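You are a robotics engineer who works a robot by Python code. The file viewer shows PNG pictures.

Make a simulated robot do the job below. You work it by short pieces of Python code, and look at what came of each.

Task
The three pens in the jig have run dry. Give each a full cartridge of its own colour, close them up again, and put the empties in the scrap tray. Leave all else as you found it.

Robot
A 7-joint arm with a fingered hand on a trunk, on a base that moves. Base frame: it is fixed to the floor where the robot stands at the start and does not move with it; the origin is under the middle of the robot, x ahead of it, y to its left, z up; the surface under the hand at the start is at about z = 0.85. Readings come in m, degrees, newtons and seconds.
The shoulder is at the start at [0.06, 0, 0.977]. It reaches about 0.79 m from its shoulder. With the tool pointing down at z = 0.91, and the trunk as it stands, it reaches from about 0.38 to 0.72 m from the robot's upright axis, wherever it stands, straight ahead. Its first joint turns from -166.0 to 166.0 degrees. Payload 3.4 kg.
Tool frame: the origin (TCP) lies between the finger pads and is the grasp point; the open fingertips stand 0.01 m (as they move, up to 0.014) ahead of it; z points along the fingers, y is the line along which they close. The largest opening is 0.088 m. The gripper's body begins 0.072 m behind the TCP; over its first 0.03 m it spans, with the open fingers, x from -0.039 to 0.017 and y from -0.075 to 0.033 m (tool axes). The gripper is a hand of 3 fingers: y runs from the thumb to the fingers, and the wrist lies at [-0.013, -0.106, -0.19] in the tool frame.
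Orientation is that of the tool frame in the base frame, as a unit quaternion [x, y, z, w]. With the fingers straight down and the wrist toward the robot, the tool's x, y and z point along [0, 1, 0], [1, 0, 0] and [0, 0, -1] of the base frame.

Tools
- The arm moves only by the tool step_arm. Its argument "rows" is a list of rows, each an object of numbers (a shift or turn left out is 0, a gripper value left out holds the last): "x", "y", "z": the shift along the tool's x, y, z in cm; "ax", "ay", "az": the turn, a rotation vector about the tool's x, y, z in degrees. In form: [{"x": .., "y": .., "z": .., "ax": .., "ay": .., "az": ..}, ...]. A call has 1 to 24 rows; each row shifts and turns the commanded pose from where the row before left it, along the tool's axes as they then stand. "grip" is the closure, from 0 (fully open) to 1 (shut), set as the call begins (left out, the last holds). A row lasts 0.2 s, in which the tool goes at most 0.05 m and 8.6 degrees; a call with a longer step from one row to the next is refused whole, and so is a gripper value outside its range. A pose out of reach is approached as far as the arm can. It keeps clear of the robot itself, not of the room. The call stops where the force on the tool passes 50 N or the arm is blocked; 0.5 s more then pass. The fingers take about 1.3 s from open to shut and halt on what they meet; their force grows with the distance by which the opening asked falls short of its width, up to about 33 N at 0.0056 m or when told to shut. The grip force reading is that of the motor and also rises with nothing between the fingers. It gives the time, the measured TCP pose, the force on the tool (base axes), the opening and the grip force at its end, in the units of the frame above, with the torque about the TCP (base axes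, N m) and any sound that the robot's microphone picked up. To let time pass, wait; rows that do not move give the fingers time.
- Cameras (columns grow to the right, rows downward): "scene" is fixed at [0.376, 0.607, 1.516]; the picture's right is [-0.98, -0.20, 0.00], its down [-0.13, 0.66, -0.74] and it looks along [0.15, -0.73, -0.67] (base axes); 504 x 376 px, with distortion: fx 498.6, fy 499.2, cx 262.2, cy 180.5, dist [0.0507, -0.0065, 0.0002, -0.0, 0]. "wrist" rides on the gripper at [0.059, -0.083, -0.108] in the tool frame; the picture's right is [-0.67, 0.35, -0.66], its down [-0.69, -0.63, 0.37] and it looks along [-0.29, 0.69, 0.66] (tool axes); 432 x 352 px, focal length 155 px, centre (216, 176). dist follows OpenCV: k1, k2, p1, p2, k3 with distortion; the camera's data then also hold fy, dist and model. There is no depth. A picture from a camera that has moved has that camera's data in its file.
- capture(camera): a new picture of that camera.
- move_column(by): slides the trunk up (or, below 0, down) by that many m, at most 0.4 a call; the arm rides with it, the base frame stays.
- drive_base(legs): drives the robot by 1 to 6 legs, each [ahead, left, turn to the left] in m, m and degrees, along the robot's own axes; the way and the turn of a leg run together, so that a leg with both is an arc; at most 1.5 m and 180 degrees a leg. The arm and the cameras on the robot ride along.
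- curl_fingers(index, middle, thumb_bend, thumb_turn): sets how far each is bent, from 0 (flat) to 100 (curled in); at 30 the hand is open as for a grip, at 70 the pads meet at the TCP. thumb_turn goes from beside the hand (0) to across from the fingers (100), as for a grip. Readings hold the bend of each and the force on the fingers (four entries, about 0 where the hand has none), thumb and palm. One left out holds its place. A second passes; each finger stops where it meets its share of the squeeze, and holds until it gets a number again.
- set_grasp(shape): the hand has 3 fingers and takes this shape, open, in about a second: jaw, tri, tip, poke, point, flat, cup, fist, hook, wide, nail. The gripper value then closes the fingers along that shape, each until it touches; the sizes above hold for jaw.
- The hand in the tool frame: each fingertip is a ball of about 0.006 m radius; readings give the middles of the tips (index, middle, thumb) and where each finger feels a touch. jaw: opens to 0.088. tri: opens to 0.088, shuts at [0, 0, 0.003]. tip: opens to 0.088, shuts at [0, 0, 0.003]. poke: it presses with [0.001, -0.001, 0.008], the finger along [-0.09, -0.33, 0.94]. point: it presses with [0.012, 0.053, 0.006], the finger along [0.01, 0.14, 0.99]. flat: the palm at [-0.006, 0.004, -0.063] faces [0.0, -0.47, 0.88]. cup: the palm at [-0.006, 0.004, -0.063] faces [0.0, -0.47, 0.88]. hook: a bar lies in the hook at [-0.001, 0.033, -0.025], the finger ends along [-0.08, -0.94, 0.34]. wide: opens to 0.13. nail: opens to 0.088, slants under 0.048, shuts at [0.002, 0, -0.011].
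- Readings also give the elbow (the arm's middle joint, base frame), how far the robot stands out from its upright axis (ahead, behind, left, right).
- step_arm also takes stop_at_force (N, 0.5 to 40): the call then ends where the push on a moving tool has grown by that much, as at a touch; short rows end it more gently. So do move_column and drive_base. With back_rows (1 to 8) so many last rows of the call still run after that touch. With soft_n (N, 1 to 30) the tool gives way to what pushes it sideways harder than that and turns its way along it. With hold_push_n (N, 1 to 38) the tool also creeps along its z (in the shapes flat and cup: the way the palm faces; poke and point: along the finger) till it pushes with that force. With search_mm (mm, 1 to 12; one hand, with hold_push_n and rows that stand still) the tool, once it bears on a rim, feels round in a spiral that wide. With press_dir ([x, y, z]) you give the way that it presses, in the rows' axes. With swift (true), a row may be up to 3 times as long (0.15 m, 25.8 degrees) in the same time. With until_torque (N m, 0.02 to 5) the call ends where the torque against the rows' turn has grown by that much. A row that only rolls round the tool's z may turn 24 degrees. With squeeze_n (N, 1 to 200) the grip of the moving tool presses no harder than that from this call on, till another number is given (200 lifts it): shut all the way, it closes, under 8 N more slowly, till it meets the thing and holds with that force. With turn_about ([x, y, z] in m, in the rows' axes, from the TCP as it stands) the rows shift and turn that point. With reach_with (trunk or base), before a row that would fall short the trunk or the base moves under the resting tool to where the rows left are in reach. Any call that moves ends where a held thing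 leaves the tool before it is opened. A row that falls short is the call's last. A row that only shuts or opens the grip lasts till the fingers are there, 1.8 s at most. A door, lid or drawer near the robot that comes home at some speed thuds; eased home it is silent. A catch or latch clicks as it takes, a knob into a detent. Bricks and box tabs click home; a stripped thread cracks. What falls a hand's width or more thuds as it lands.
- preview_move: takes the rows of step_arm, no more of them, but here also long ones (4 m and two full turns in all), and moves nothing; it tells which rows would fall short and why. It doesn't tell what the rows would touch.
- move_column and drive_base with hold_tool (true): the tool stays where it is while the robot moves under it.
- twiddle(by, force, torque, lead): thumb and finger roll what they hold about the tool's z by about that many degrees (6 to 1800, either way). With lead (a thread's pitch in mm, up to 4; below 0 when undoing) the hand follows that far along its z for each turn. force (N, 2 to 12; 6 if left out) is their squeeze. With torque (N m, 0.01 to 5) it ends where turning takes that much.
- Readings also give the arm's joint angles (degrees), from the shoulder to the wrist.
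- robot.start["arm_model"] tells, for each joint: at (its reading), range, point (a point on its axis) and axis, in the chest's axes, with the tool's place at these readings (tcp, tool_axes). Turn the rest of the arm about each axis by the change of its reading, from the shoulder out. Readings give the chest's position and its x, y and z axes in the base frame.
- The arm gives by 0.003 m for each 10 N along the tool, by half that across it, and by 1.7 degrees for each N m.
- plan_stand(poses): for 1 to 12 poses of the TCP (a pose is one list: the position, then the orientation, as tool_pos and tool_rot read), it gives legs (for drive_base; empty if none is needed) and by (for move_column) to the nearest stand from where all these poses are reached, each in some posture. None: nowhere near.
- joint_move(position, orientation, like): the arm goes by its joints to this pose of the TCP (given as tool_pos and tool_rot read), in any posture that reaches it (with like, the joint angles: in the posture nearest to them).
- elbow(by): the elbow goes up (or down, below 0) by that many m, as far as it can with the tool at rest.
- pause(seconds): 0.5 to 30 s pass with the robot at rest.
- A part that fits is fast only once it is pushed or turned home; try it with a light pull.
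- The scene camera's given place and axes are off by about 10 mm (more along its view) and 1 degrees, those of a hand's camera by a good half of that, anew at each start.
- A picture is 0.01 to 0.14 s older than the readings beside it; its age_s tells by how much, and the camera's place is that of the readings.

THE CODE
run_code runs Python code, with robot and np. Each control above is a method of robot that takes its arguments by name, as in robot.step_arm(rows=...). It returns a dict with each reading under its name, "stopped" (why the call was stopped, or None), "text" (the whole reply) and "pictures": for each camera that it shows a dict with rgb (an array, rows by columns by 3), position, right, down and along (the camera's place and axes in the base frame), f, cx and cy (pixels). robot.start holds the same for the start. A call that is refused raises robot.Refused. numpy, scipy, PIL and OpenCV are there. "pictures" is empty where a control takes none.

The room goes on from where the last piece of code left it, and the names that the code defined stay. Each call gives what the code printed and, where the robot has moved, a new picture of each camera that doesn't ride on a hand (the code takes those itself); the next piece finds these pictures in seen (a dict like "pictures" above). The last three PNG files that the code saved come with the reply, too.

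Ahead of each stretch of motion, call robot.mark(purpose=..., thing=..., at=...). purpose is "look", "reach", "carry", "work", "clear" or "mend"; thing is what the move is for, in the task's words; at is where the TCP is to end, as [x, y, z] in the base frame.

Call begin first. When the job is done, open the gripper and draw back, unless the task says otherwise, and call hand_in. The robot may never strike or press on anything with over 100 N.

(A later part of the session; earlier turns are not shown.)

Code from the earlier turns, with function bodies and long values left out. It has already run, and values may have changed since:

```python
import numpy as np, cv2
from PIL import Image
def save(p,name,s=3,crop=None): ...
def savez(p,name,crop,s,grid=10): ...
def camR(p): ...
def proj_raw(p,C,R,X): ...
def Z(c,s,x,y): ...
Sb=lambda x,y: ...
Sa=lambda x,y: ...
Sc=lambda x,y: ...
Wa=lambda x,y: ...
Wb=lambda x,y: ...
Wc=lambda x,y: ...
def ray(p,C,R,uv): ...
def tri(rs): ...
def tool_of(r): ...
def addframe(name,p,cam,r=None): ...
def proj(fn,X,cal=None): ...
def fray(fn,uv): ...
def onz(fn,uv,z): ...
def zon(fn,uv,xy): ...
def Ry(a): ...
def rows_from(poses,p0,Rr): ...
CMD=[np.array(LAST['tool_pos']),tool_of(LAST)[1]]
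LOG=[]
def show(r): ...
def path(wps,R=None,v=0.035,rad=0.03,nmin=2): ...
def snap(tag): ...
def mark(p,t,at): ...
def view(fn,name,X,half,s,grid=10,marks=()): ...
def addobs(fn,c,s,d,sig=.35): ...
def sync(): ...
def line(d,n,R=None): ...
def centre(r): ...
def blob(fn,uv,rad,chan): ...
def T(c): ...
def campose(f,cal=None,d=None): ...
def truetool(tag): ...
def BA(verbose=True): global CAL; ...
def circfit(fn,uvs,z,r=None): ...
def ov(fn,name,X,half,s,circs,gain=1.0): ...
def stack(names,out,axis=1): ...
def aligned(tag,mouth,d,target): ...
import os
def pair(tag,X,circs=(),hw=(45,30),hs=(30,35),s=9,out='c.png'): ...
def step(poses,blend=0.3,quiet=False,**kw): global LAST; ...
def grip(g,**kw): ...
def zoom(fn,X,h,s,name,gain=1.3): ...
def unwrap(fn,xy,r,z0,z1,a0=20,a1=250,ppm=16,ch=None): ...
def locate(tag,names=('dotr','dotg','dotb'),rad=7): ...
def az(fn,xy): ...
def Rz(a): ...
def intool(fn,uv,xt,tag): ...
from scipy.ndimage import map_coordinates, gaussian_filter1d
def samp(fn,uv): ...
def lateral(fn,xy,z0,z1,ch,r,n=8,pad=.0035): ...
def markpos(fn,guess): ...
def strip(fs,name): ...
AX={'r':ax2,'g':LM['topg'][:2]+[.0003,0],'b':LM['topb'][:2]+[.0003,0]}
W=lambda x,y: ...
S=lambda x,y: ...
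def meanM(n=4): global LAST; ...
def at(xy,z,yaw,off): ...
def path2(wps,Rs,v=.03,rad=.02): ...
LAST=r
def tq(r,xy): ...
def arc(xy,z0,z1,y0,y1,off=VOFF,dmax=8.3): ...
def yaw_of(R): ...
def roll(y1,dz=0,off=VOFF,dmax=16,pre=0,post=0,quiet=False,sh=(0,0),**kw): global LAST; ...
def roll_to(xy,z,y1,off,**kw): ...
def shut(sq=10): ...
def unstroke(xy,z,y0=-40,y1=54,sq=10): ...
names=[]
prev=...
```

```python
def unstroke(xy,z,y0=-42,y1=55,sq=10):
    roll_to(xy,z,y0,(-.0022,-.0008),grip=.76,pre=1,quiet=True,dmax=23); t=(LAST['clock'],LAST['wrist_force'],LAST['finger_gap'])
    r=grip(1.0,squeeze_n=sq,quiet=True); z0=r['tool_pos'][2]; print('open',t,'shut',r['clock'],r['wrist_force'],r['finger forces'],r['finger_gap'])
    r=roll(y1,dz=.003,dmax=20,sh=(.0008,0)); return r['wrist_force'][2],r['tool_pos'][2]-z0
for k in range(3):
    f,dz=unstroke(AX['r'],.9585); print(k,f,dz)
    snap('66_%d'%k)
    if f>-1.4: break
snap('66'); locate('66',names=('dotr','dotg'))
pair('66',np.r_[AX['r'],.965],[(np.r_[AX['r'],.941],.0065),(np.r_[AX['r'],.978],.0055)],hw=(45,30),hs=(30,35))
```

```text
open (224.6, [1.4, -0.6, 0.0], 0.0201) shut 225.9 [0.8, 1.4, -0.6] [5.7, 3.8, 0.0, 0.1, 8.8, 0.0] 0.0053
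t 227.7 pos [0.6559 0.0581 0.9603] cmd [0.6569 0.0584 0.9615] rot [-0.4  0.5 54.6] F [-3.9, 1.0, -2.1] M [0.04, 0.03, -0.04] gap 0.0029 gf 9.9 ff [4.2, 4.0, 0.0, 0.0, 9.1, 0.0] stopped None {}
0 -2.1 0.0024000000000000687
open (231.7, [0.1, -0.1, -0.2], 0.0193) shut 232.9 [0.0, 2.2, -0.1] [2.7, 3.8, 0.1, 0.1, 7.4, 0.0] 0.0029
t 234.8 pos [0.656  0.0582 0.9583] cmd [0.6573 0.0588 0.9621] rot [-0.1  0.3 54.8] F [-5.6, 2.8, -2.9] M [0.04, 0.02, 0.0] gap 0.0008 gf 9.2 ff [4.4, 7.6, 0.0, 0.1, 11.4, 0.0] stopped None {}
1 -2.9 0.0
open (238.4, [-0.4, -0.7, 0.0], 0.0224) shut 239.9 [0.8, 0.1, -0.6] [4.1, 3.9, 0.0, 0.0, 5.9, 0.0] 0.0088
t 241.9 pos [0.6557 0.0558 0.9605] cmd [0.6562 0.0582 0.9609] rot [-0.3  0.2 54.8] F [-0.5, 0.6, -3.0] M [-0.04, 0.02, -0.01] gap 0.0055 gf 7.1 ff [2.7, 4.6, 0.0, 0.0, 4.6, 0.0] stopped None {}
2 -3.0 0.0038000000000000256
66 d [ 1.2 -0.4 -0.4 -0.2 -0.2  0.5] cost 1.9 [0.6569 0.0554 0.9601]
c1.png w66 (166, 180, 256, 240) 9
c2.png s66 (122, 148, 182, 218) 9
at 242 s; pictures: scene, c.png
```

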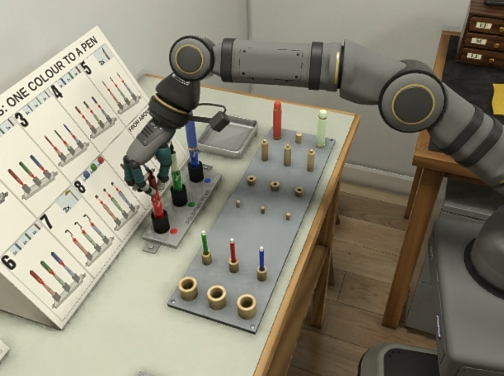

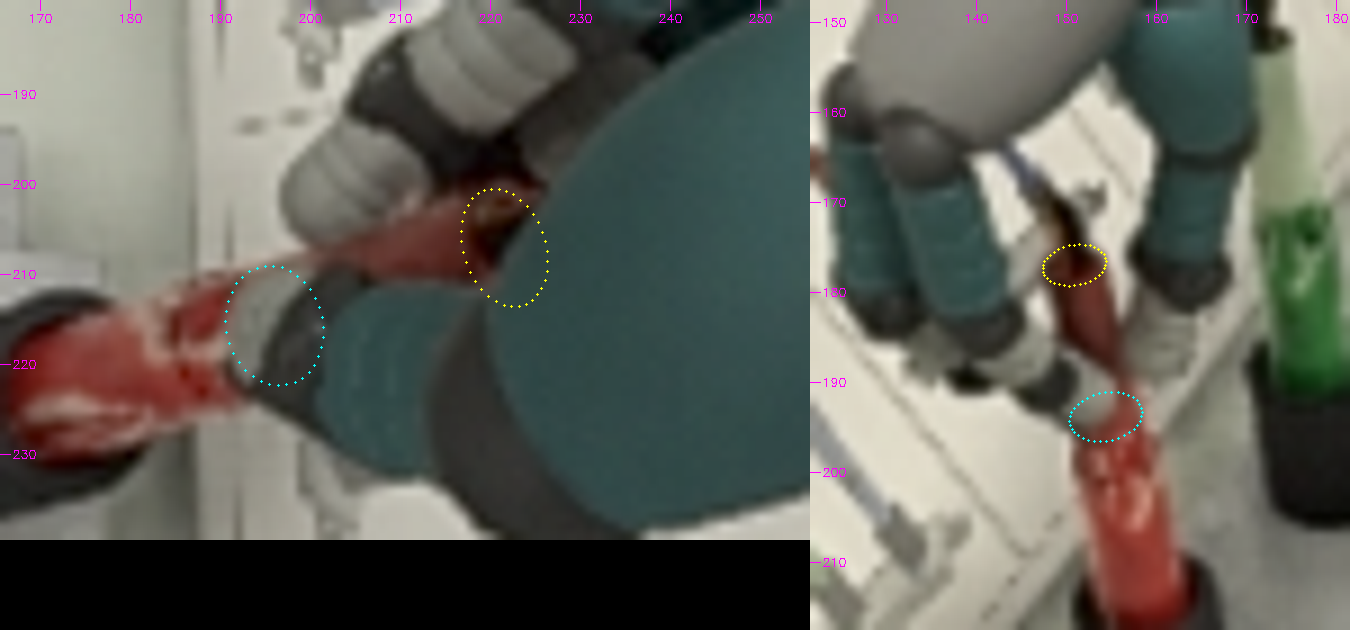

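```python
names=[]
for i,t in enumerate(['61','63','64','65_0','65','66_0','66_1','66']):
    ov('s'+t,'t%d.png'%i,np.r_[AX['r'],.968],(8,27),14,[],1.3); names.append('t%d.png'%i)
stack(names,'a.png')
for n in names: os.remove(n)
a=np.array(Image.open('a.png')); 
for y in (300,320,340): a[y,::6]=(0,255,255)
Image.fromarray(a).save('a.png')
names=[]
for i,t in enumerate(['63','64','65','66']):
    ov('w'+t,'t%d.png'%i,np.r_[AX['r'],.955],(24,16),9,[(np.r_[AX['r'],.978],.0055)],1.7); names.append('t%d.png'%i)
stack(names,'b.png')
for n in names: os.remove(n)
```

```text
t0.png s61 (143, 154, 159, 208) 14
t1.png s63 (143, 154, 159, 208) 14
t2.png s64 (143, 154, 159, 208) 14
t3.png s65_0 (143, 154, 159, 208) 14
t4.png s65 (143, 154, 159, 208) 14
t5.png s66_0 (143, 154, 159, 208) 14
t6.png s66_1 (143, 154, 159, 208) 14
t7.png s66 (143, 154, 159, 208) 14
t0.png w63 (181, 197, 229, 229) 9
t1.png w64 (183, 196, 231, 228) 9
t2.png w65 (181, 197, 229, 229) 9
t3.png w66 (180, 196, 228, 228) 9
at 242 s; pictures: a.png, b.png
```

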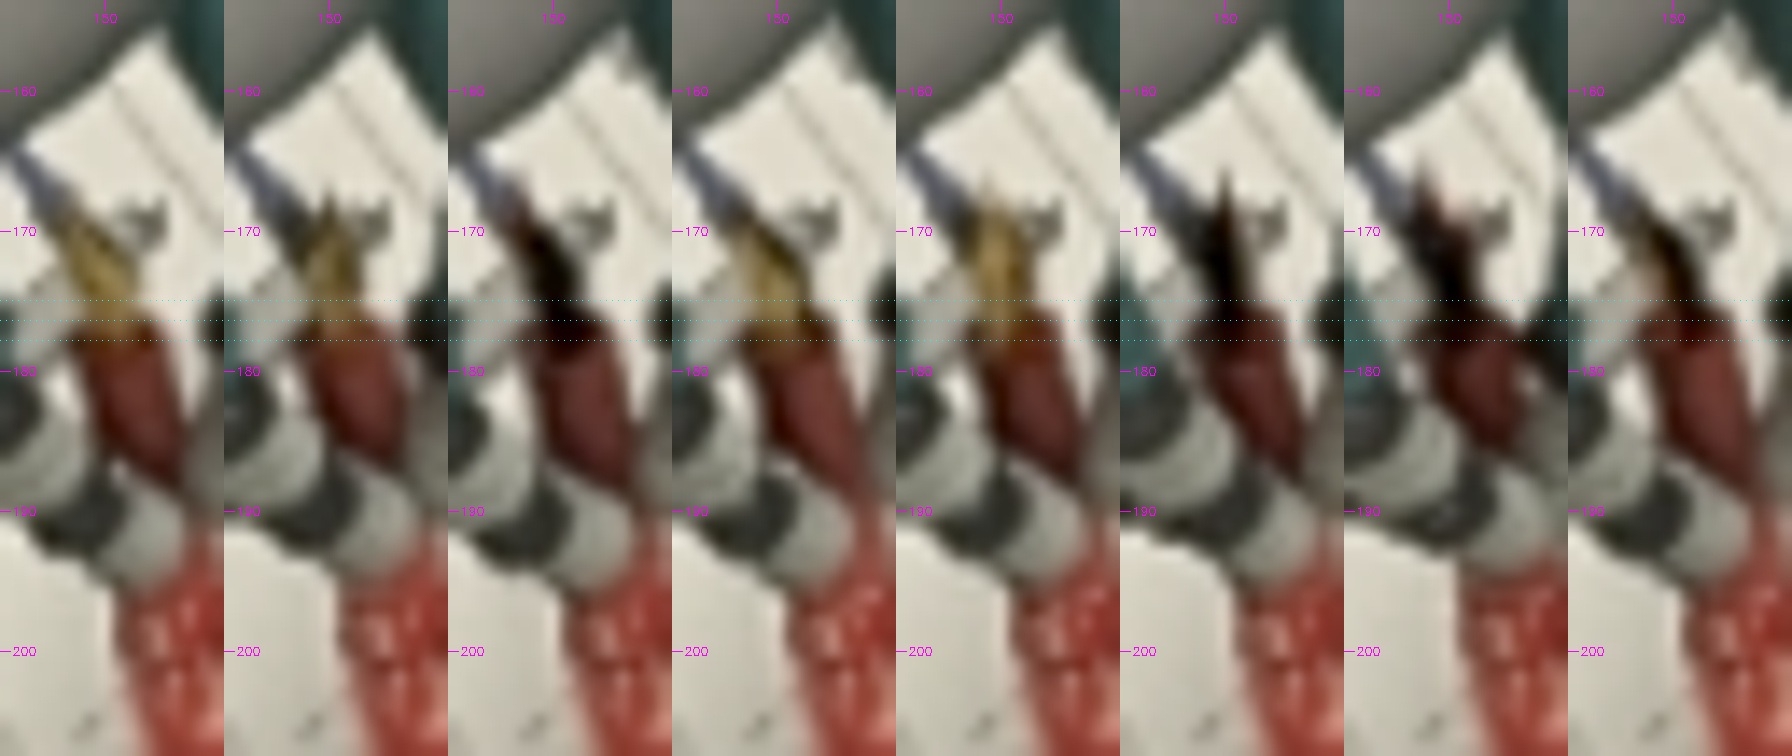

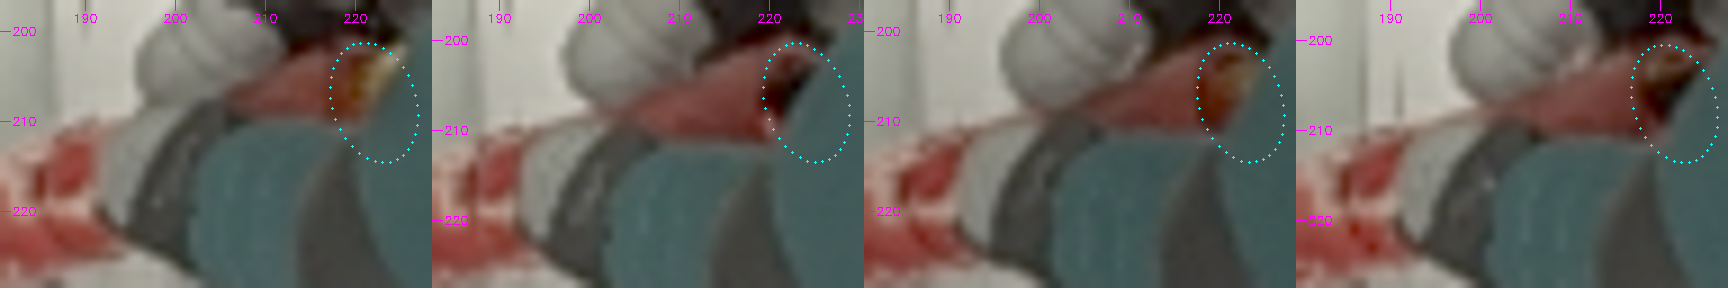

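```python
roll_to(AX['r'],.959,-42,(-.0022,-.0008),grip=.72,pre=1,dmax=23)
snap('67'); locate('67',names=('dotr','dotg'))
names=[]
for i,t in enumerate(['62','67']):
    ov('w'+t,'t%d.png'%i,np.r_[AX['r'],.958],(32,20),14,[(np.r_[AX['r'],.941],.0065),(np.r_[AX['r'],.978],.0055),(np.r_[AX['r'],.934],.0076)],1.4); names.append('t%d.png'%i)
stack(names,'b.png')
for n in names: os.remove(n)
ims=[unwrap('w'+t,AX['r'],.0062,.925,.99,40,150,12) for t in ['62','67']]
Image.fromarray(np.hstack(ims)).save('a.png')
```

```text
t 245.0 pos [0.6618 0.0556 0.9584] cmd [0.6611 0.0558 0.9588] rot [ -0.1   0.1 -42.4] F [0.6, 0.2, 0.8] M [0.01, -0.01, -0.01] gap 0.0253 gf 0.0 ff [0.1, 0.0, 0.0, 0.0, 0.1, 0.0] stopped None {}
67 d [-1.5  1.5 -0.1  0.1  0.2 -0.5] cost 15.2 [0.6603 0.0571 0.9583]
t0.png w62 (176, 189, 240, 229) 14
t1.png w67 (174, 192, 238, 232) 14
at 245 s; pictures: scene, b.png, a.png
```

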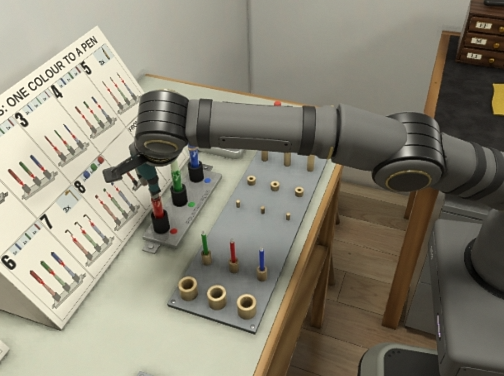

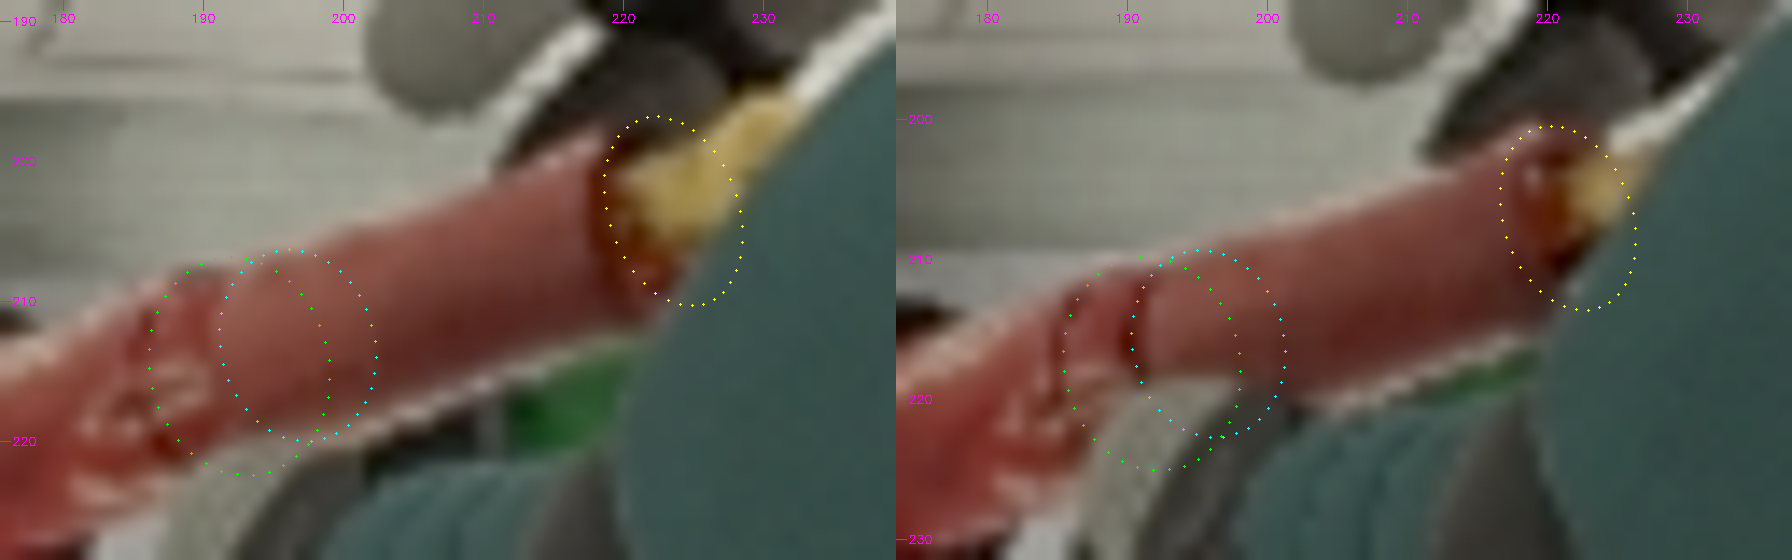

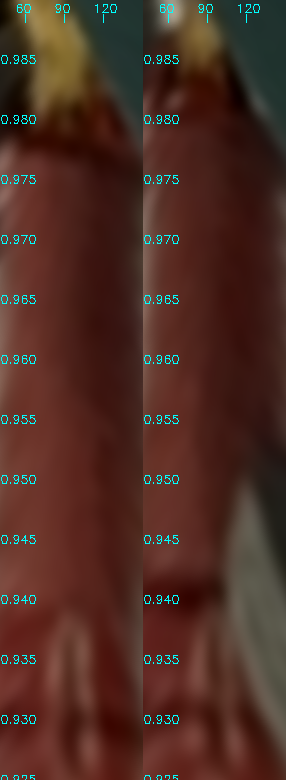

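```python
def fwd(sq=10,y1=55,dz=.004):
    r=grip(1.0,squeeze_n=sq,quiet=True); z0=r['tool_pos'][2]; print('shut',r['clock'],r['wrist_force'],r['finger forces'],r['finger_gap'])
    r=roll(y1,dz=dz,dmax=20,sh=(.001,0)); return r['wrist_force'][2],r['tool_pos'][2]-z0
def back(xy,z,y0=-42):
    return roll_to(xy,z,y0,(-.0022,-.0008),grip=.76,pre=1,quiet=True,dmax=23)
for k in range(3):
    if k: back(AX['r'],.959); snap('68b%d'%k)
    f,dz=fwd(); print(k,f,dz)
    snap('68_%d'%k)
    if f>-1.5: break
snap('68'); locate('68',names=('dotr','dotg'))
pair('68',np.r_[AX['r'],.965],[(np.r_[AX['r'],.941],.0065),(np.r_[AX['r'],.978],.0055)],hw=(45,30),hs=(30,35))
```

```text
shut 246.7 [1.1, 0.8, 0.0] [1.7, 0.9, 0.0, 0.0, 2.0, 0.0] 0.0049
t 248.5 pos [0.6556 0.0584 0.9611] cmd [0.6572 0.0584 0.9628] rot [-0.1  0.3 55. ] F [-4.8, 1.8, -3.2] M [0.04, -0.02, -0.04] gap 0.0049 gf 10.0 ff [3.9, 4.5, 0.0, 0.0, 8.2, 0.0] stopped None {}
0 -3.2 0.0030999999999999917
shut 254.2 [-1.0, 2.0, 0.5] [2.3, 3.8, 0.0, 0.0, 7.1, 0.0] 0.0039
t 256.0 pos [0.6574 0.0572 0.958 ] cmd [0.6566 0.0583 0.9626] rot [-0.2  0.4 54.7] F [-3.5, 1.0, -4.7] M [0.02, 0.0, -0.01] gap 0.0021 gf 10.0 ff [3.8, 5.3, 0.0, 0.0, 9.9, 0.1] stopped None {}
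1 -4.7 0.00029999999999996696
shut 261.6 [4.2, 1.0, -0.4] [7.3, 2.6, 0.0, 0.0, 5.7, 0.0] 0.0041
t 263.4 pos [0.6568 0.0589 0.9604] cmd [0.6572 0.0582 0.9632] rot [-0.1  0.5 55. ] F [-1.6, 1.3, -2.7] M [0.06, -0.02, -0.04] gap 0.0019 gf 10.2 ff [4.9, 4.2, 0.1, 0.0, 8.0, 0.0] stopped None {}
2 -2.7 0.0020000000000000018
68 d [ 1.1  0.9 -0.4  0.2 -0.2  0.2] cost 1.5 [0.6579 0.0598 0.96  ]
c1.png w68 (165, 182, 255, 242) 9
c2.png s68 (122, 148, 182, 218) 9
at 263 s; pictures: scene, c.png
```

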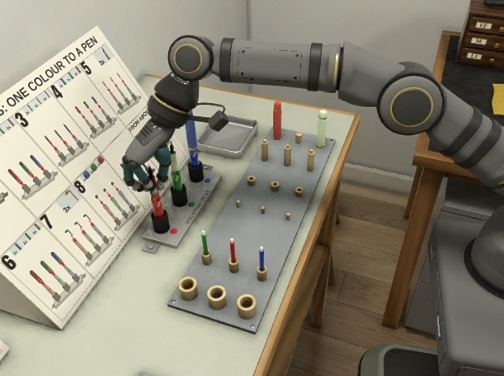

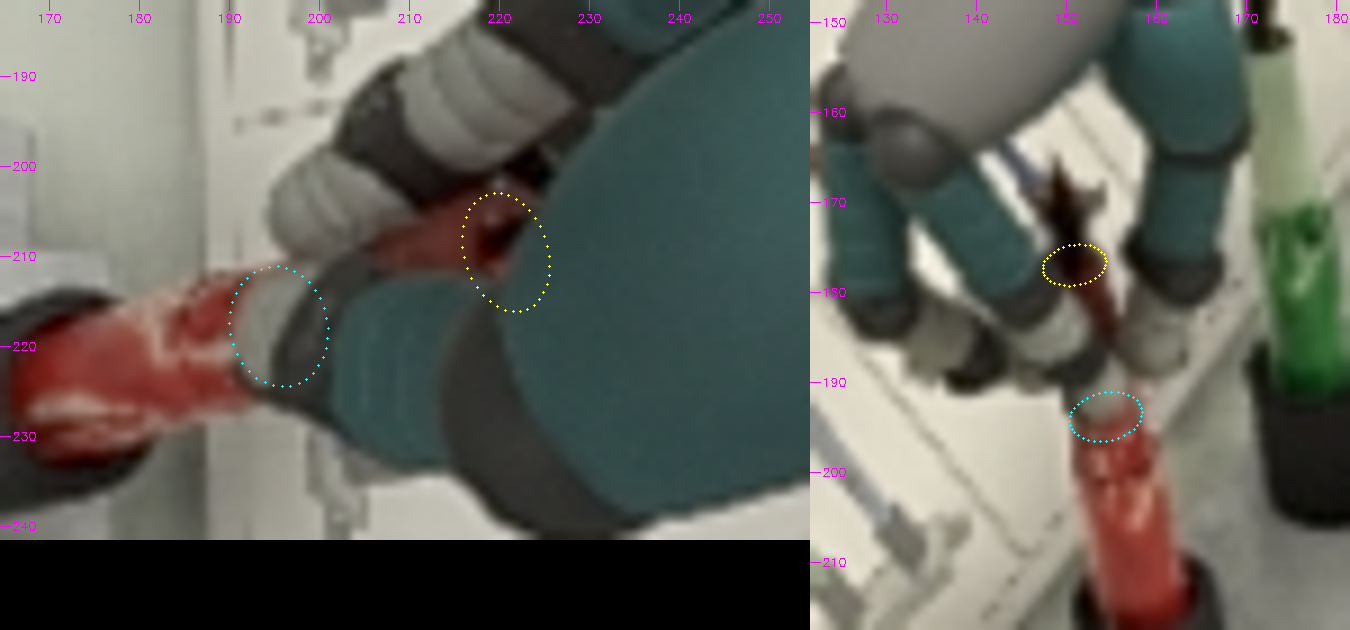

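```python
for t in ['68b1','68b2']: locate(t,names=('dotr','dotg'))
names=[]
for i,t in enumerate(['67','68b1','68b2']):
    ov('w'+t,'t%d.png'%i,np.r_[AX['r'],.958],(26,18),12,[(np.r_[AX['r'],.939],.0065)],1.4); names.append('t%d.png'%i)
stack(names,'b.png')
for n in names: os.remove(n)
ims=[unwrap('w'+t,AX['r'],.0062,.925,.99,40,150,12) for t in ['62','67','68b1','68b2']]
Image.fromarray(np.clip(np.hstack(ims)*1.6,0,255).astype(np.uint8)).save('a.png')
print(LAST['fingertips'],LAST['touch'],centre(LAST))
```

```text
68b1 d [-0.3  0.  -0.8  0.3 -0.  -0.4] cost 18.8 [0.6601 0.0554 0.9571]
68b2 d [-0.3  0.6 -2.5  0.4 -0.  -0.4] cost 20.9 [0.6616 0.0556 0.957 ]
t0.png w67 (180, 194, 232, 230) 12
t1.png w68b1 (181, 192, 233, 228) 12
t2.png w68b2 (180, 193, 232, 229) 12
[[0.0054, 0.0017, 0.0017], [-0.0089, 0.0075, 0.0026], [0.0004, -0.0114, 0.0027]] [[0.0023, -0.0005, 0.0027], [-0.0061, 0.0043, 0.0034], [-0.0012, -0.0073, 0.0034]] (array([-0.0039, -0.0016]), np.float64(0.006302274195533123))
at 263 s; pictures: b.png, a.png
```

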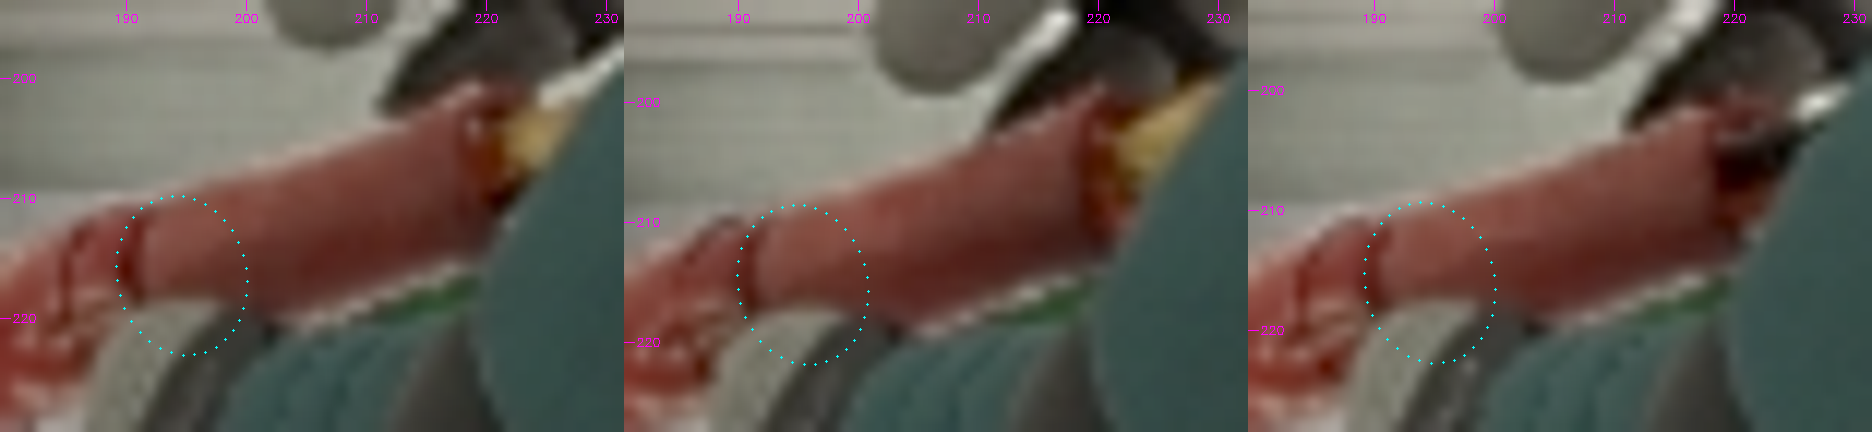

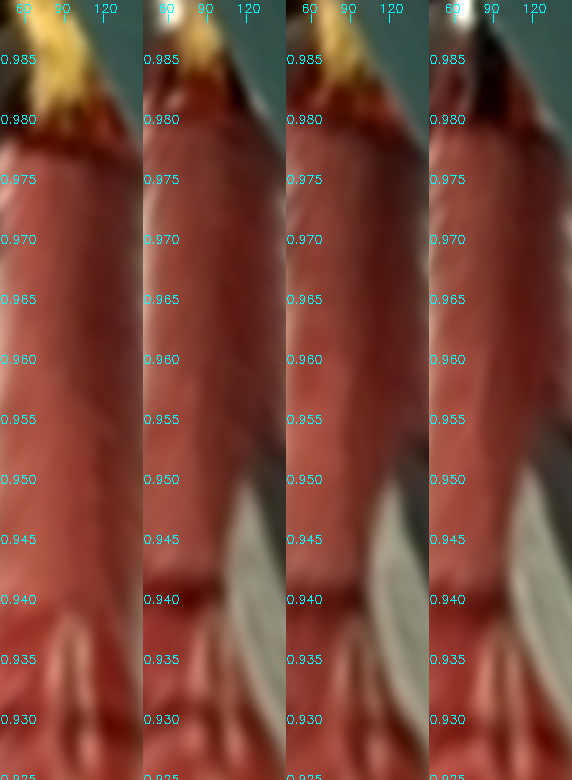

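```python
mark('work','red grip section (draw off)',CMD[0]+[0,0,.012])
r=step(line([0,0,.012],8),stop_at_force=5.5)
print(r['fingertips'],r['touch'])
snap('69'); locate('69',names=('dotr','dotg'))
pair('69',np.r_[AX['r'],.965],[(np.r_[AX['r'],.939],.0065),(np.r_[AX['r'],.978],.0055)],hw=(45,30),hs=(30,35))
```

```text
t 264.8 pos [0.6568 0.0592 0.9601] cmd [0.6572 0.0582 0.9632] rot [ 0.1  0.7 55.1] F [-3.7, 1.3, -2.0] M [0.01, -0.01, -0.04] gap 0.0031 gf 9.3 ff [4.9, 4.9, 0.0, 0.1, 9.5, 0.0] stopped stopped in row 4: the force on the tool changed by as much as was asked; the commanded pose now lies on the row's line, as far along as the tool got {}
[[0.0054, 0.0017, 0.0017], [-0.0089, 0.0075, 0.0026], [0.0, -0.0107, 0.0018]] [[0.001, 0.0001, 0.0032], [-0.0072, 0.0044, 0.0037], [-0.0023, -0.0079, 0.0027]]
69 d [-0.   1.  -1.1  0.2 -0.   0.2] cost 1.7 [0.6568 0.0602 0.959 ]
c1.png w69 (166, 183, 256, 243) 9
c2.png s69 (122, 148, 182, 218) 9
at 265 s; pictures: scene, c.png
```

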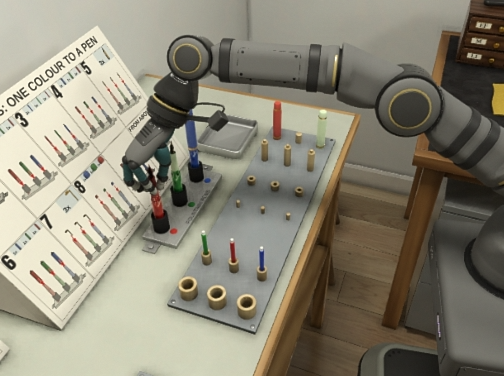

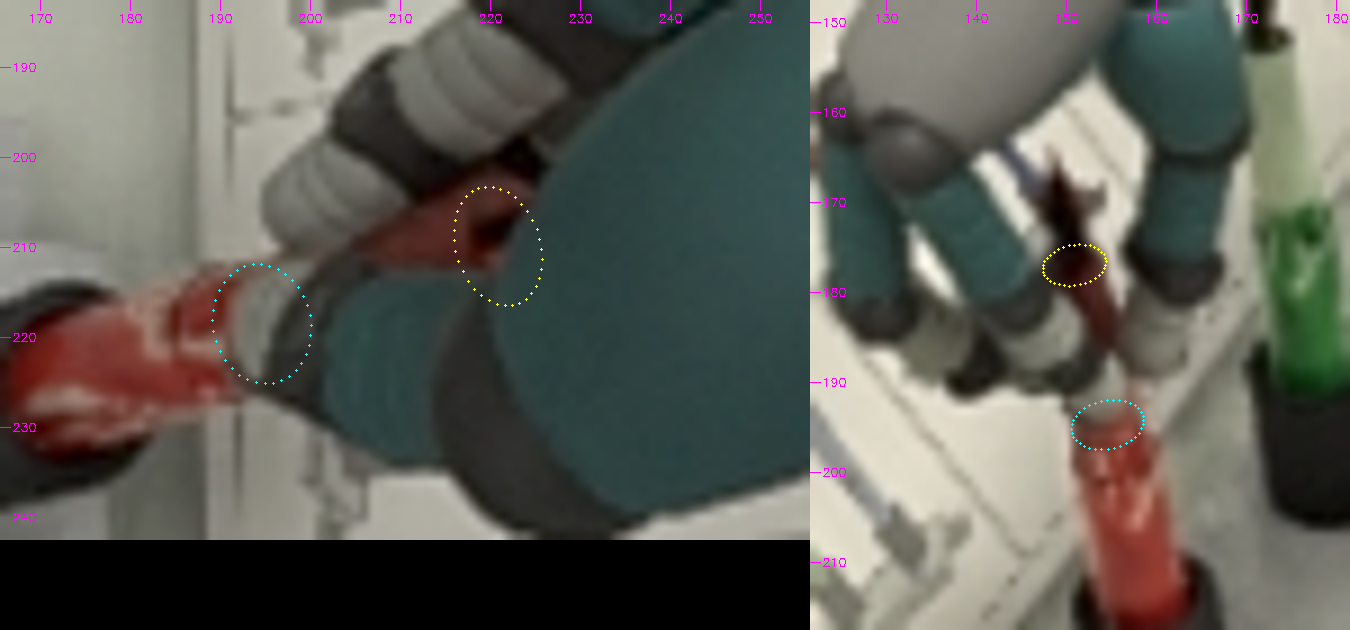

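```python
names=[]
for i,t in enumerate(['64','66_1','68','69','65_0','68_0','65','68_1']):
    ov('s'+t,'t%d.png'%i,np.r_[AX['r'],.99],(6,12),18,[],1.0); names.append('t%d.png'%i)
stack(names,'a.png')
for n in names: os.remove(n)
a=np.array(Image.open('a.png')); 
for y in (90,108,126,144,290,308): a[y,::6]=(0,155,255)
Image.fromarray(a).save('a.png')
# profiles along the pen in the open-finger wrist frames
import matplotlib; matplotlib.use('Agg')
```

```text
t0.png s64 (143, 159, 155, 183) 18
t1.png s66_1 (143, 159, 155, 183) 18
t2.png s68 (143, 159, 155, 183) 18
t3.png s69 (143, 159, 155, 183) 18
t4.png s65_0 (143, 159, 155, 183) 18
t5.png s68_0 (143, 159, 155, 183) 18
t6.png s65 (143, 159, 155, 183) 18
t7.png s68_1 (143, 159, 155, 183) 18
Traceback (most recent call last):
  File "code99", line 10, in <module>
    import matplotlib; matplotlib.use('Agg')
    ^^^^^^^^^^^^^^^^^
ModuleNotFoundError: No module named 'matplotlib'
at 265 s; pictures: a.png
```

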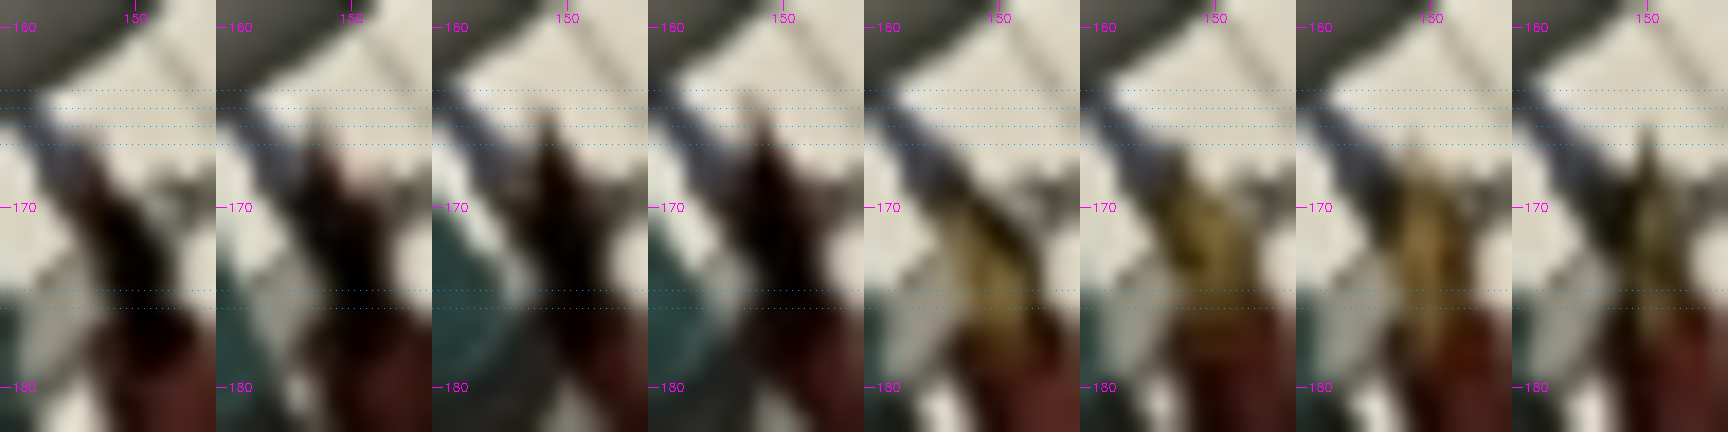

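```python
zz=np.arange(.925,.986,.0001); W=np.full((620,1250,3),255,np.uint8)
for j,t in enumerate(['62','67','68b1','68b2']):
    pr=[]
    for a in np.radians(np.arange(55,80,4)):
        r_=np.interp(zz,[.925,.934,.939,.96,.98],[.0074,.0072,.0066,.0058,.0058])
        pr.append(samp('w'+t,proj('w'+t,np.c_[AX['r'][0]+r_*np.cos(a),AX['r'][1]+r_*np.sin(a),zz]))[:,1])
    pr=np.mean(pr,0); col=[(0,0,0),(255,0,0),(0,160,0),(0,0,255)][j]
    cv2.polylines(W,[np.c_[(zz-.925)*20000,600-pr*5].astype(np.int32)],False,col,1)
for z in np.arange(.925,.986,.005): x=int((z-.925)*20000); cv2.line(W,(x,0),(x,620),(200,200,200),1); cv2.putText(W,'%.3f'%z,(x,12),0,.4,(0,0,0),1)
Image.fromarray(W).save('b.png')
```

```text
at 265 s; pictures: b.png
```

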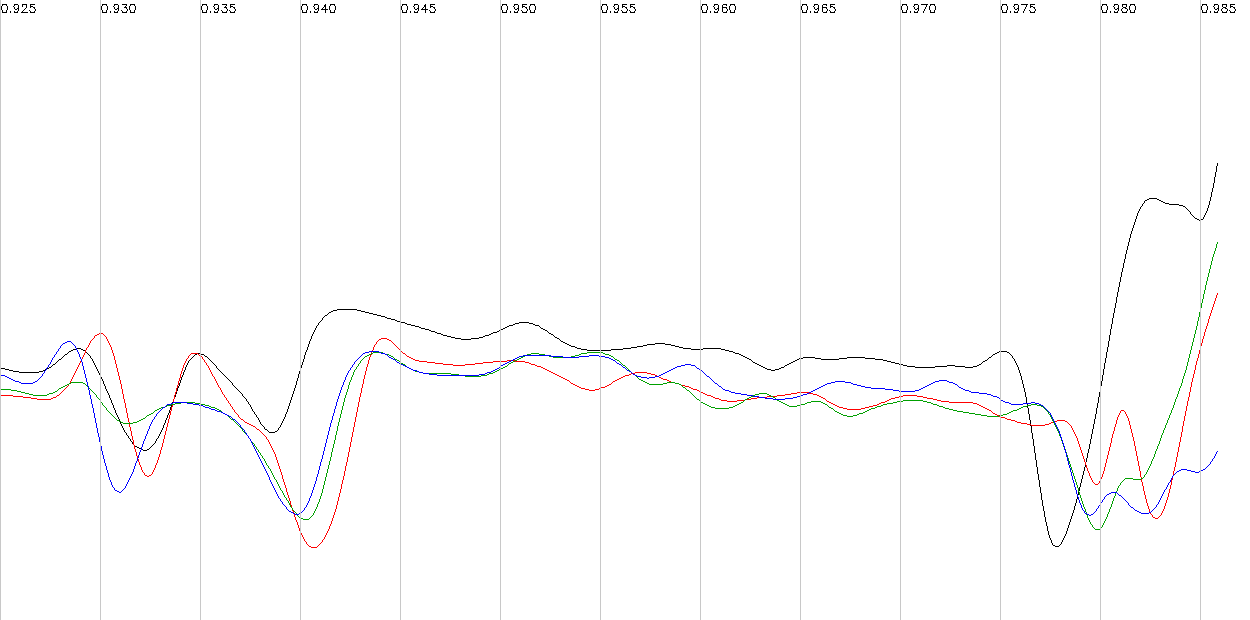

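```python
OFF2=(-.0011,-.0008)
def fwd(sq=10,y1=55,dz=.0035):
    r=grip(1.0,squeeze_n=sq,quiet=True); z0=r['tool_pos'][2]; print('shut',r['clock'],r['wrist_force'],r['finger forces'],r['finger_gap'])
    r=roll(y1,dz=dz,dmax=20,off=OFF2); return r['wrist_force'][2],r['tool_pos'][2]-z0
def back(xy,z,y0=-42):
    return roll_to(xy,z,y0,OFF2,grip=.76,pre=1,quiet=True,dmax=23)
def rise(t,xy):
    zz=np.arange(.925,.95,.0001); pr=[]
    for a in np.radians(np.arange(55,80,4)):
        r_=np.interp(zz,[.925,.934,.939,.96,.98],[.0074,.0072,.0066,.0058,.0058])
        pr.append(samp('w'+t,proj('w'+t,np.c_[xy[0]+r_*np.cos(a),xy[1]+r_*np.sin(a),zz]))[:,1])
    pr=gaussian_filter1d(np.mean(pr,0),3); a=(zz>.9285)&(zz<.935); b=zz>.9385
    return zz[a][np.argmin(pr[a])],zz[b][np.argmax(np.gradient(pr)[b])]
CMD[0]=np.array(LAST['tool_pos'])+[.0015,-.0005,.0012]
for k in range(3):
    back(AX['r'],.959); snap('70b%d'%k); locate('70b%d'%k,names=('dotr','dotg')); print('rise',np.diff(rise('70b%d'%k,AX['r'])))
    f,dz=fwd(); print(k,f,dz)
    snap('70_%d'%k)
    if f>-1.3: break
snap('70'); locate('70',names=('dotr','dotg'))
pair('70',np.r_[AX['r'],.965],[(np.r_[AX['r'],.939],.0065),(np.r_[AX['r'],.978],.0055)],hw=(45,30),hs=(30,35))
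```

```text
70b0 d [-0.9  0.2 -1.   0.3  0.1 -0.4] cost 23.1 [0.6571 0.0543 0.9585]
rise [0.0111]
shut 269.9 [-0.8, 0.2, 0.4] [2.3, 1.8, 0.0, 0.0, 4.6, 0.0] 0.0068
t 271.8 pos [0.6591 0.0543 0.9623] cmd [0.6575 0.056  0.9627] rot [-0.1  0.1 54.7] F [-0.3, 0.5, -4.7] M [-0.03, -0.02, -0.03] gap 0.0052 gf 9.1 ff [3.2, 3.1, 0.1, 0.0, 5.6, 0.0] stopped None {}
0 -4.7 0.0032000000000000917
70b1 d [-0.9  0.3 -1.1  0.4  0.1 -0.4] cost 22.8 [0.6583 0.0547 0.9574]
rise [0.0099]
shut 276.7 [1.3, 0.3, 0.3] [5.2, 2.0, 0.1, 0.1, 5.4, 0.0] 0.0047
t 278.6 pos [0.6566 0.0564 0.9604] cmd [0.658  0.0561 0.9623] rot [ 0.2  0.5 54.8] F [-0.6, 2.4, -4.4] M [0.04, 0.01, 0.02] gap 0.0041 gf 9.9 ff [7.3, 3.7, 0.0, 0.0, 7.4, 0.0] stopped None {}
1 -4.4 0.0019000000000000128
70b2 d [-0.1  0.3 -1.4  0.4 -0.1 -0.4] cost 24.9 [0.6601 0.0555 0.9579]
rise [0.01]
shut 283.9 [1.0, -0.2, 0.8] [3.5, 2.3, 0.0, 0.0, 5.1, 0.1] 0.007
t 285.7 pos [0.6575 0.0573 0.959 ] cmd [0.6584 0.0565 0.9626] rot [-0.1  0.3 54.7] F [-0.9, 0.7, -3.5] M [0.01, 0.01, -0.04] gap 0.0042 gf 10.2 ff [6.1, 4.6, 0.1, 0.0, 8.1, 0.0] stopped None {}
2 -3.5 0.0009000000000000119
70 d [ 0.6  0.2 -0.1  0.  -0.1  0.3] cost 0.4 [0.6581 0.0575 0.9589]
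c1.png w70 (165, 180, 255, 240) 9
c2.png s70 (122, 148, 182, 218) 9
at 286 s; pictures: scene, c.png
```

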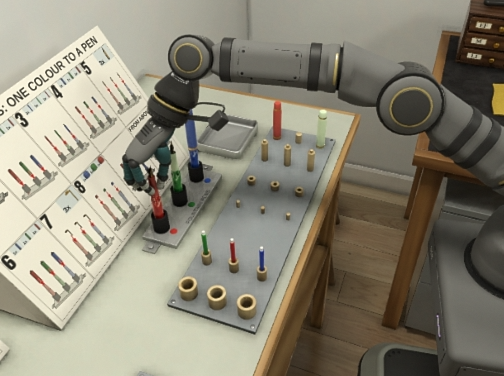

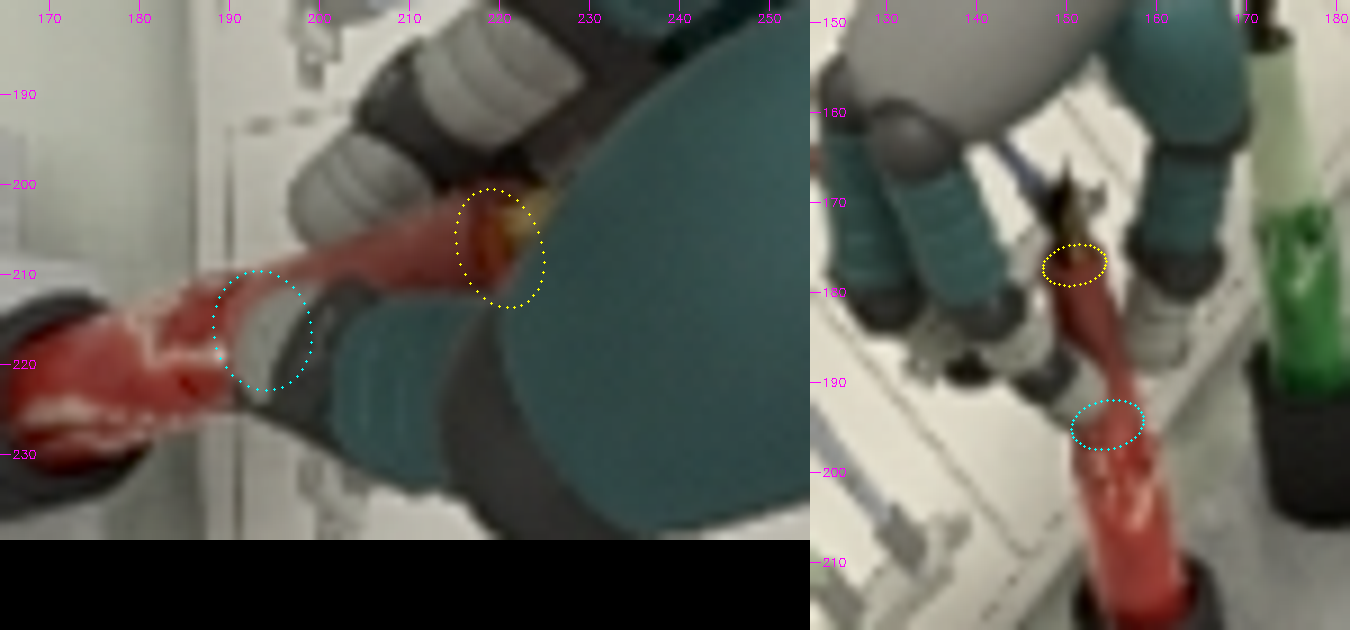

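```python
tags=['62','67','68b1','68b2','70b0','70b1','70b2']
names=[]
for i,t in enumerate(tags):
    ov('w'+t,'t%d.png'%i,np.r_[AX['r'],.934]+[0,.004,0],(8,10),15,[],1.4); names.append('t%d.png'%i)
stack(names,'a.png')
for n in names: os.remove(n)
zz=np.arange(.925,.986,.0001); W=np.full((900,1250,3),255,np.uint8)
for j,t in enumerate(tags):
    pr=[]
    for a in np.radians(np.arange(50,90,4)):
        r_=np.interp(zz,[.925,.934,.939,.96,.98],[.0074,.0072,.0066,.0058,.0058])
        pr.append(samp('w'+t,proj('w'+t,np.c_[AX['r'][0]+r_*np.cos(a),AX['r'][1]+r_*np.sin(a),zz]))[:,:2].mean(1))
    pr=np.mean(pr,0); pr/=pr[(zz>.945)&(zz<.95)].mean(); col=[(0,0,0),(255,0,0),(0,160,0),(0,0,255)][j%4]
    m=(zz>.9355)&(zz<.945); print(t,'darkness',round((1-pr[m]).sum()*.1,2))
    cv2.polylines(W,[np.c_[(zz-.925)*20000,300+j*100-pr*200].astype(np.int32)],False,col,1)
for z in np.arange(.925,.986,.005): x=int((z-.925)*20000); cv2.line(W,(x,0),(x,900),(200,200,200),1); cv2.putText(W,'%.3f'%z,(x,12),0,.4,(0,0,0),1)
Image.fromarray(W).save('b.png')
```

```text
t0.png w62 (181, 205, 197, 225) 15
t1.png w67 (180, 208, 196, 228) 15
t2.png w68b1 (181, 207, 197, 227) 15
t3.png w68b2 (180, 208, 196, 228) 15
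t4.png w70b0 (178, 206, 194, 226) 15
t5.png w70b1 (179, 206, 195, 226) 15
t6.png w70b2 (180, 206, 196, 226) 15
62 darkness 0.15
67 darkness 1.59
68b1 darkness 1.72
68b2 darkness 1.38
70b0 darkness 1.89
70b1 darkness 1.57
70b2 darkness 1.81
at 286 s; pictures: a.png, b.png
```

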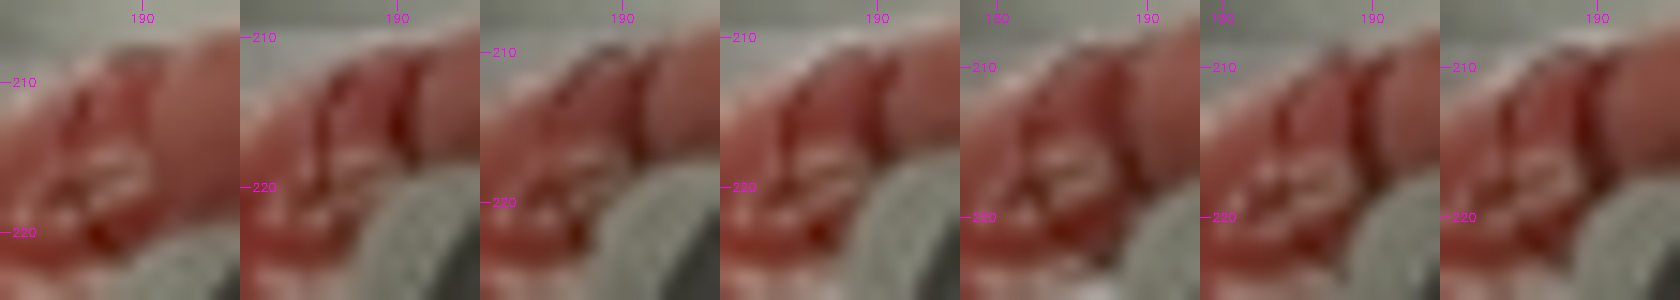

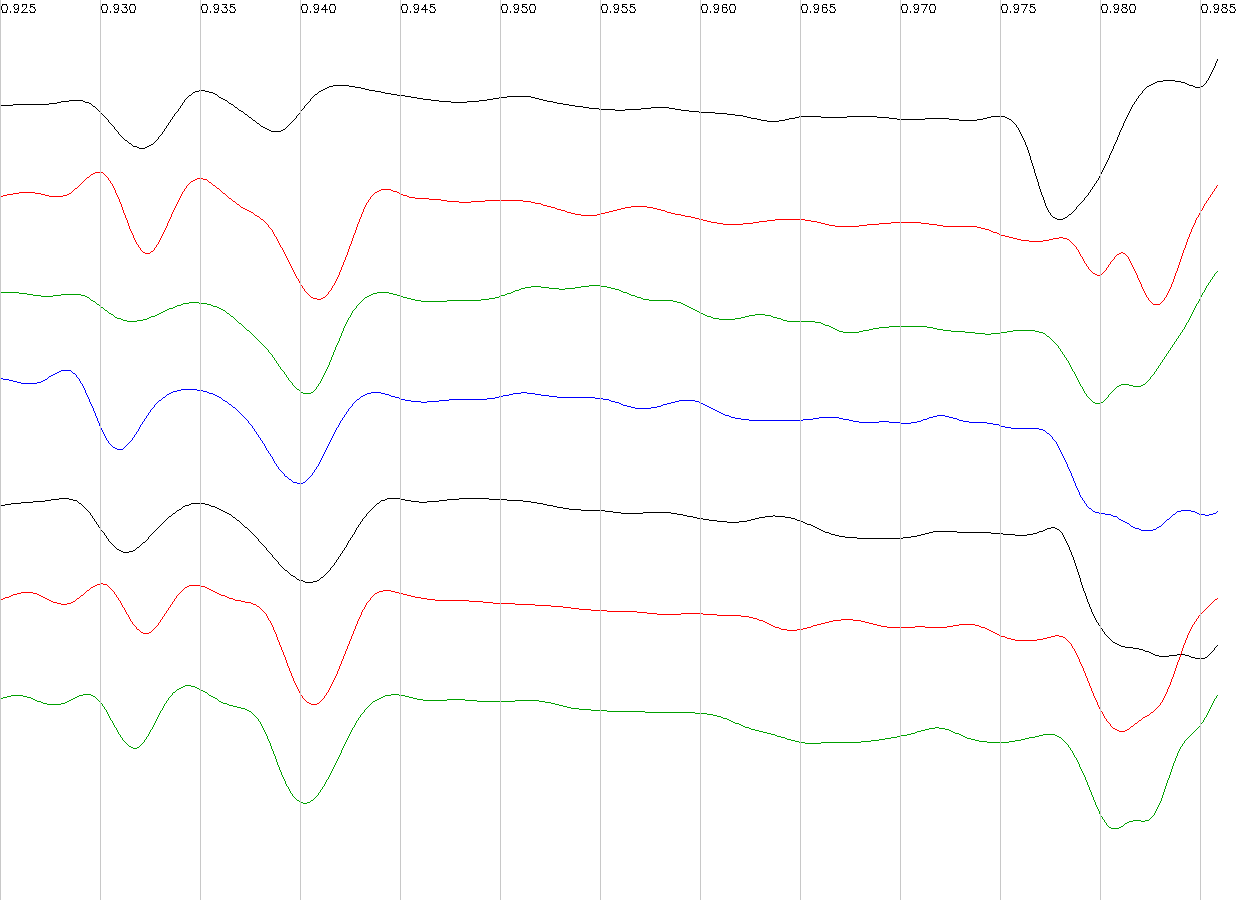

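```python
mark('work','red grip section (draw off)',CMD[0]+[0,0,.012])
r=step(line([0,0,.012],12),stop_at_force=7)
print(r['text'][:1200])
snap('71'); locate('71',names=('dotr','dotg'))
pair('71',np.r_[AX['r'],.965],[(np.r_[AX['r'],.939],.0065),(np.r_[AX['r'],.978],.0055)],hw=(45,30),hs=(30,35))
```

```text
t 287.6 pos [0.6573 0.0579 0.9602] cmd [0.6584 0.0565 0.9626] rot [ 0.1  0.4 54.4] F [-2.1, 1.6, -3.0] M [0.02, -0.02, -0.01] gap 0.0038 gf 10.7 ff [4.8, 4.3, 0.0, 0.0, 8.1, 0.0] stopped stopped in row 7: the force on the tool changed by as much as was asked; the commanded pose now lies on the row's line, as far along as the tool got {}
clock: 287.6
tool_pos: [0.6573, 0.0579, 0.9602]
tool_rot: [0.382, 0.924, -0.002, -0.003]
wrist_force: [-2.1, 1.6, -3.0]
moment: [0.02, -0.02, -0.01]
finger_gap: 0.0038
grasp_force: 10.7
shape: jaw
bend: [70.0, 69.0, 66.0, 100.0]
finger forces: [4.8, 4.3, 0.0, 0.0, 8.1, 0.0]
fingertips: [[0.0047, 0.0047, 0.004], [-0.0089, 0.0073, 0.0027], [0.0001, -0.0108, 0.0019]]
touch: [[0.0022, 0.0031, 0.0037], [-0.0062, 0.0038, 0.0038], [-0.0011, -0.0071, 0.0035]]
joint angles: [10.4, 51.7, 19.9, 38.8, 11.5, 65.3, -49.0]
elbow: [0.2831, -0.0279, 1.1106]
joints allow a turn about the tool's z of: [100.0, 0.0]
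trunk travel left (down, up): [-0.45, 0.14]
robot x, y, heading: [0.003, 0.0019, -0.1]
stands out: [0.698, 0.245, 0.239, 0.237]
chest position: [-0.0003, 0.0008, 0.9758]
chest axes: [[1.0, 0.0, -0.0002], [0.0, 1.0, -0.0007], [0.0002, 0.0007, 1.0]]
stopped in row 7: the force on the tool changed by as much as was asked; the commanded pose now lies on the row's line, as far along as the tool got
71 d [ 1.  -0.2 -0.3 -0.1 -0.2  0.4] cost 1.1 [0.6583 0.0577 0.9599]
c1.png w71 (163, 180, 253, 240) 9
c2.png s71 (122, 148, 182, 218) 9
at 288 s; pictures: scene, c.png
```

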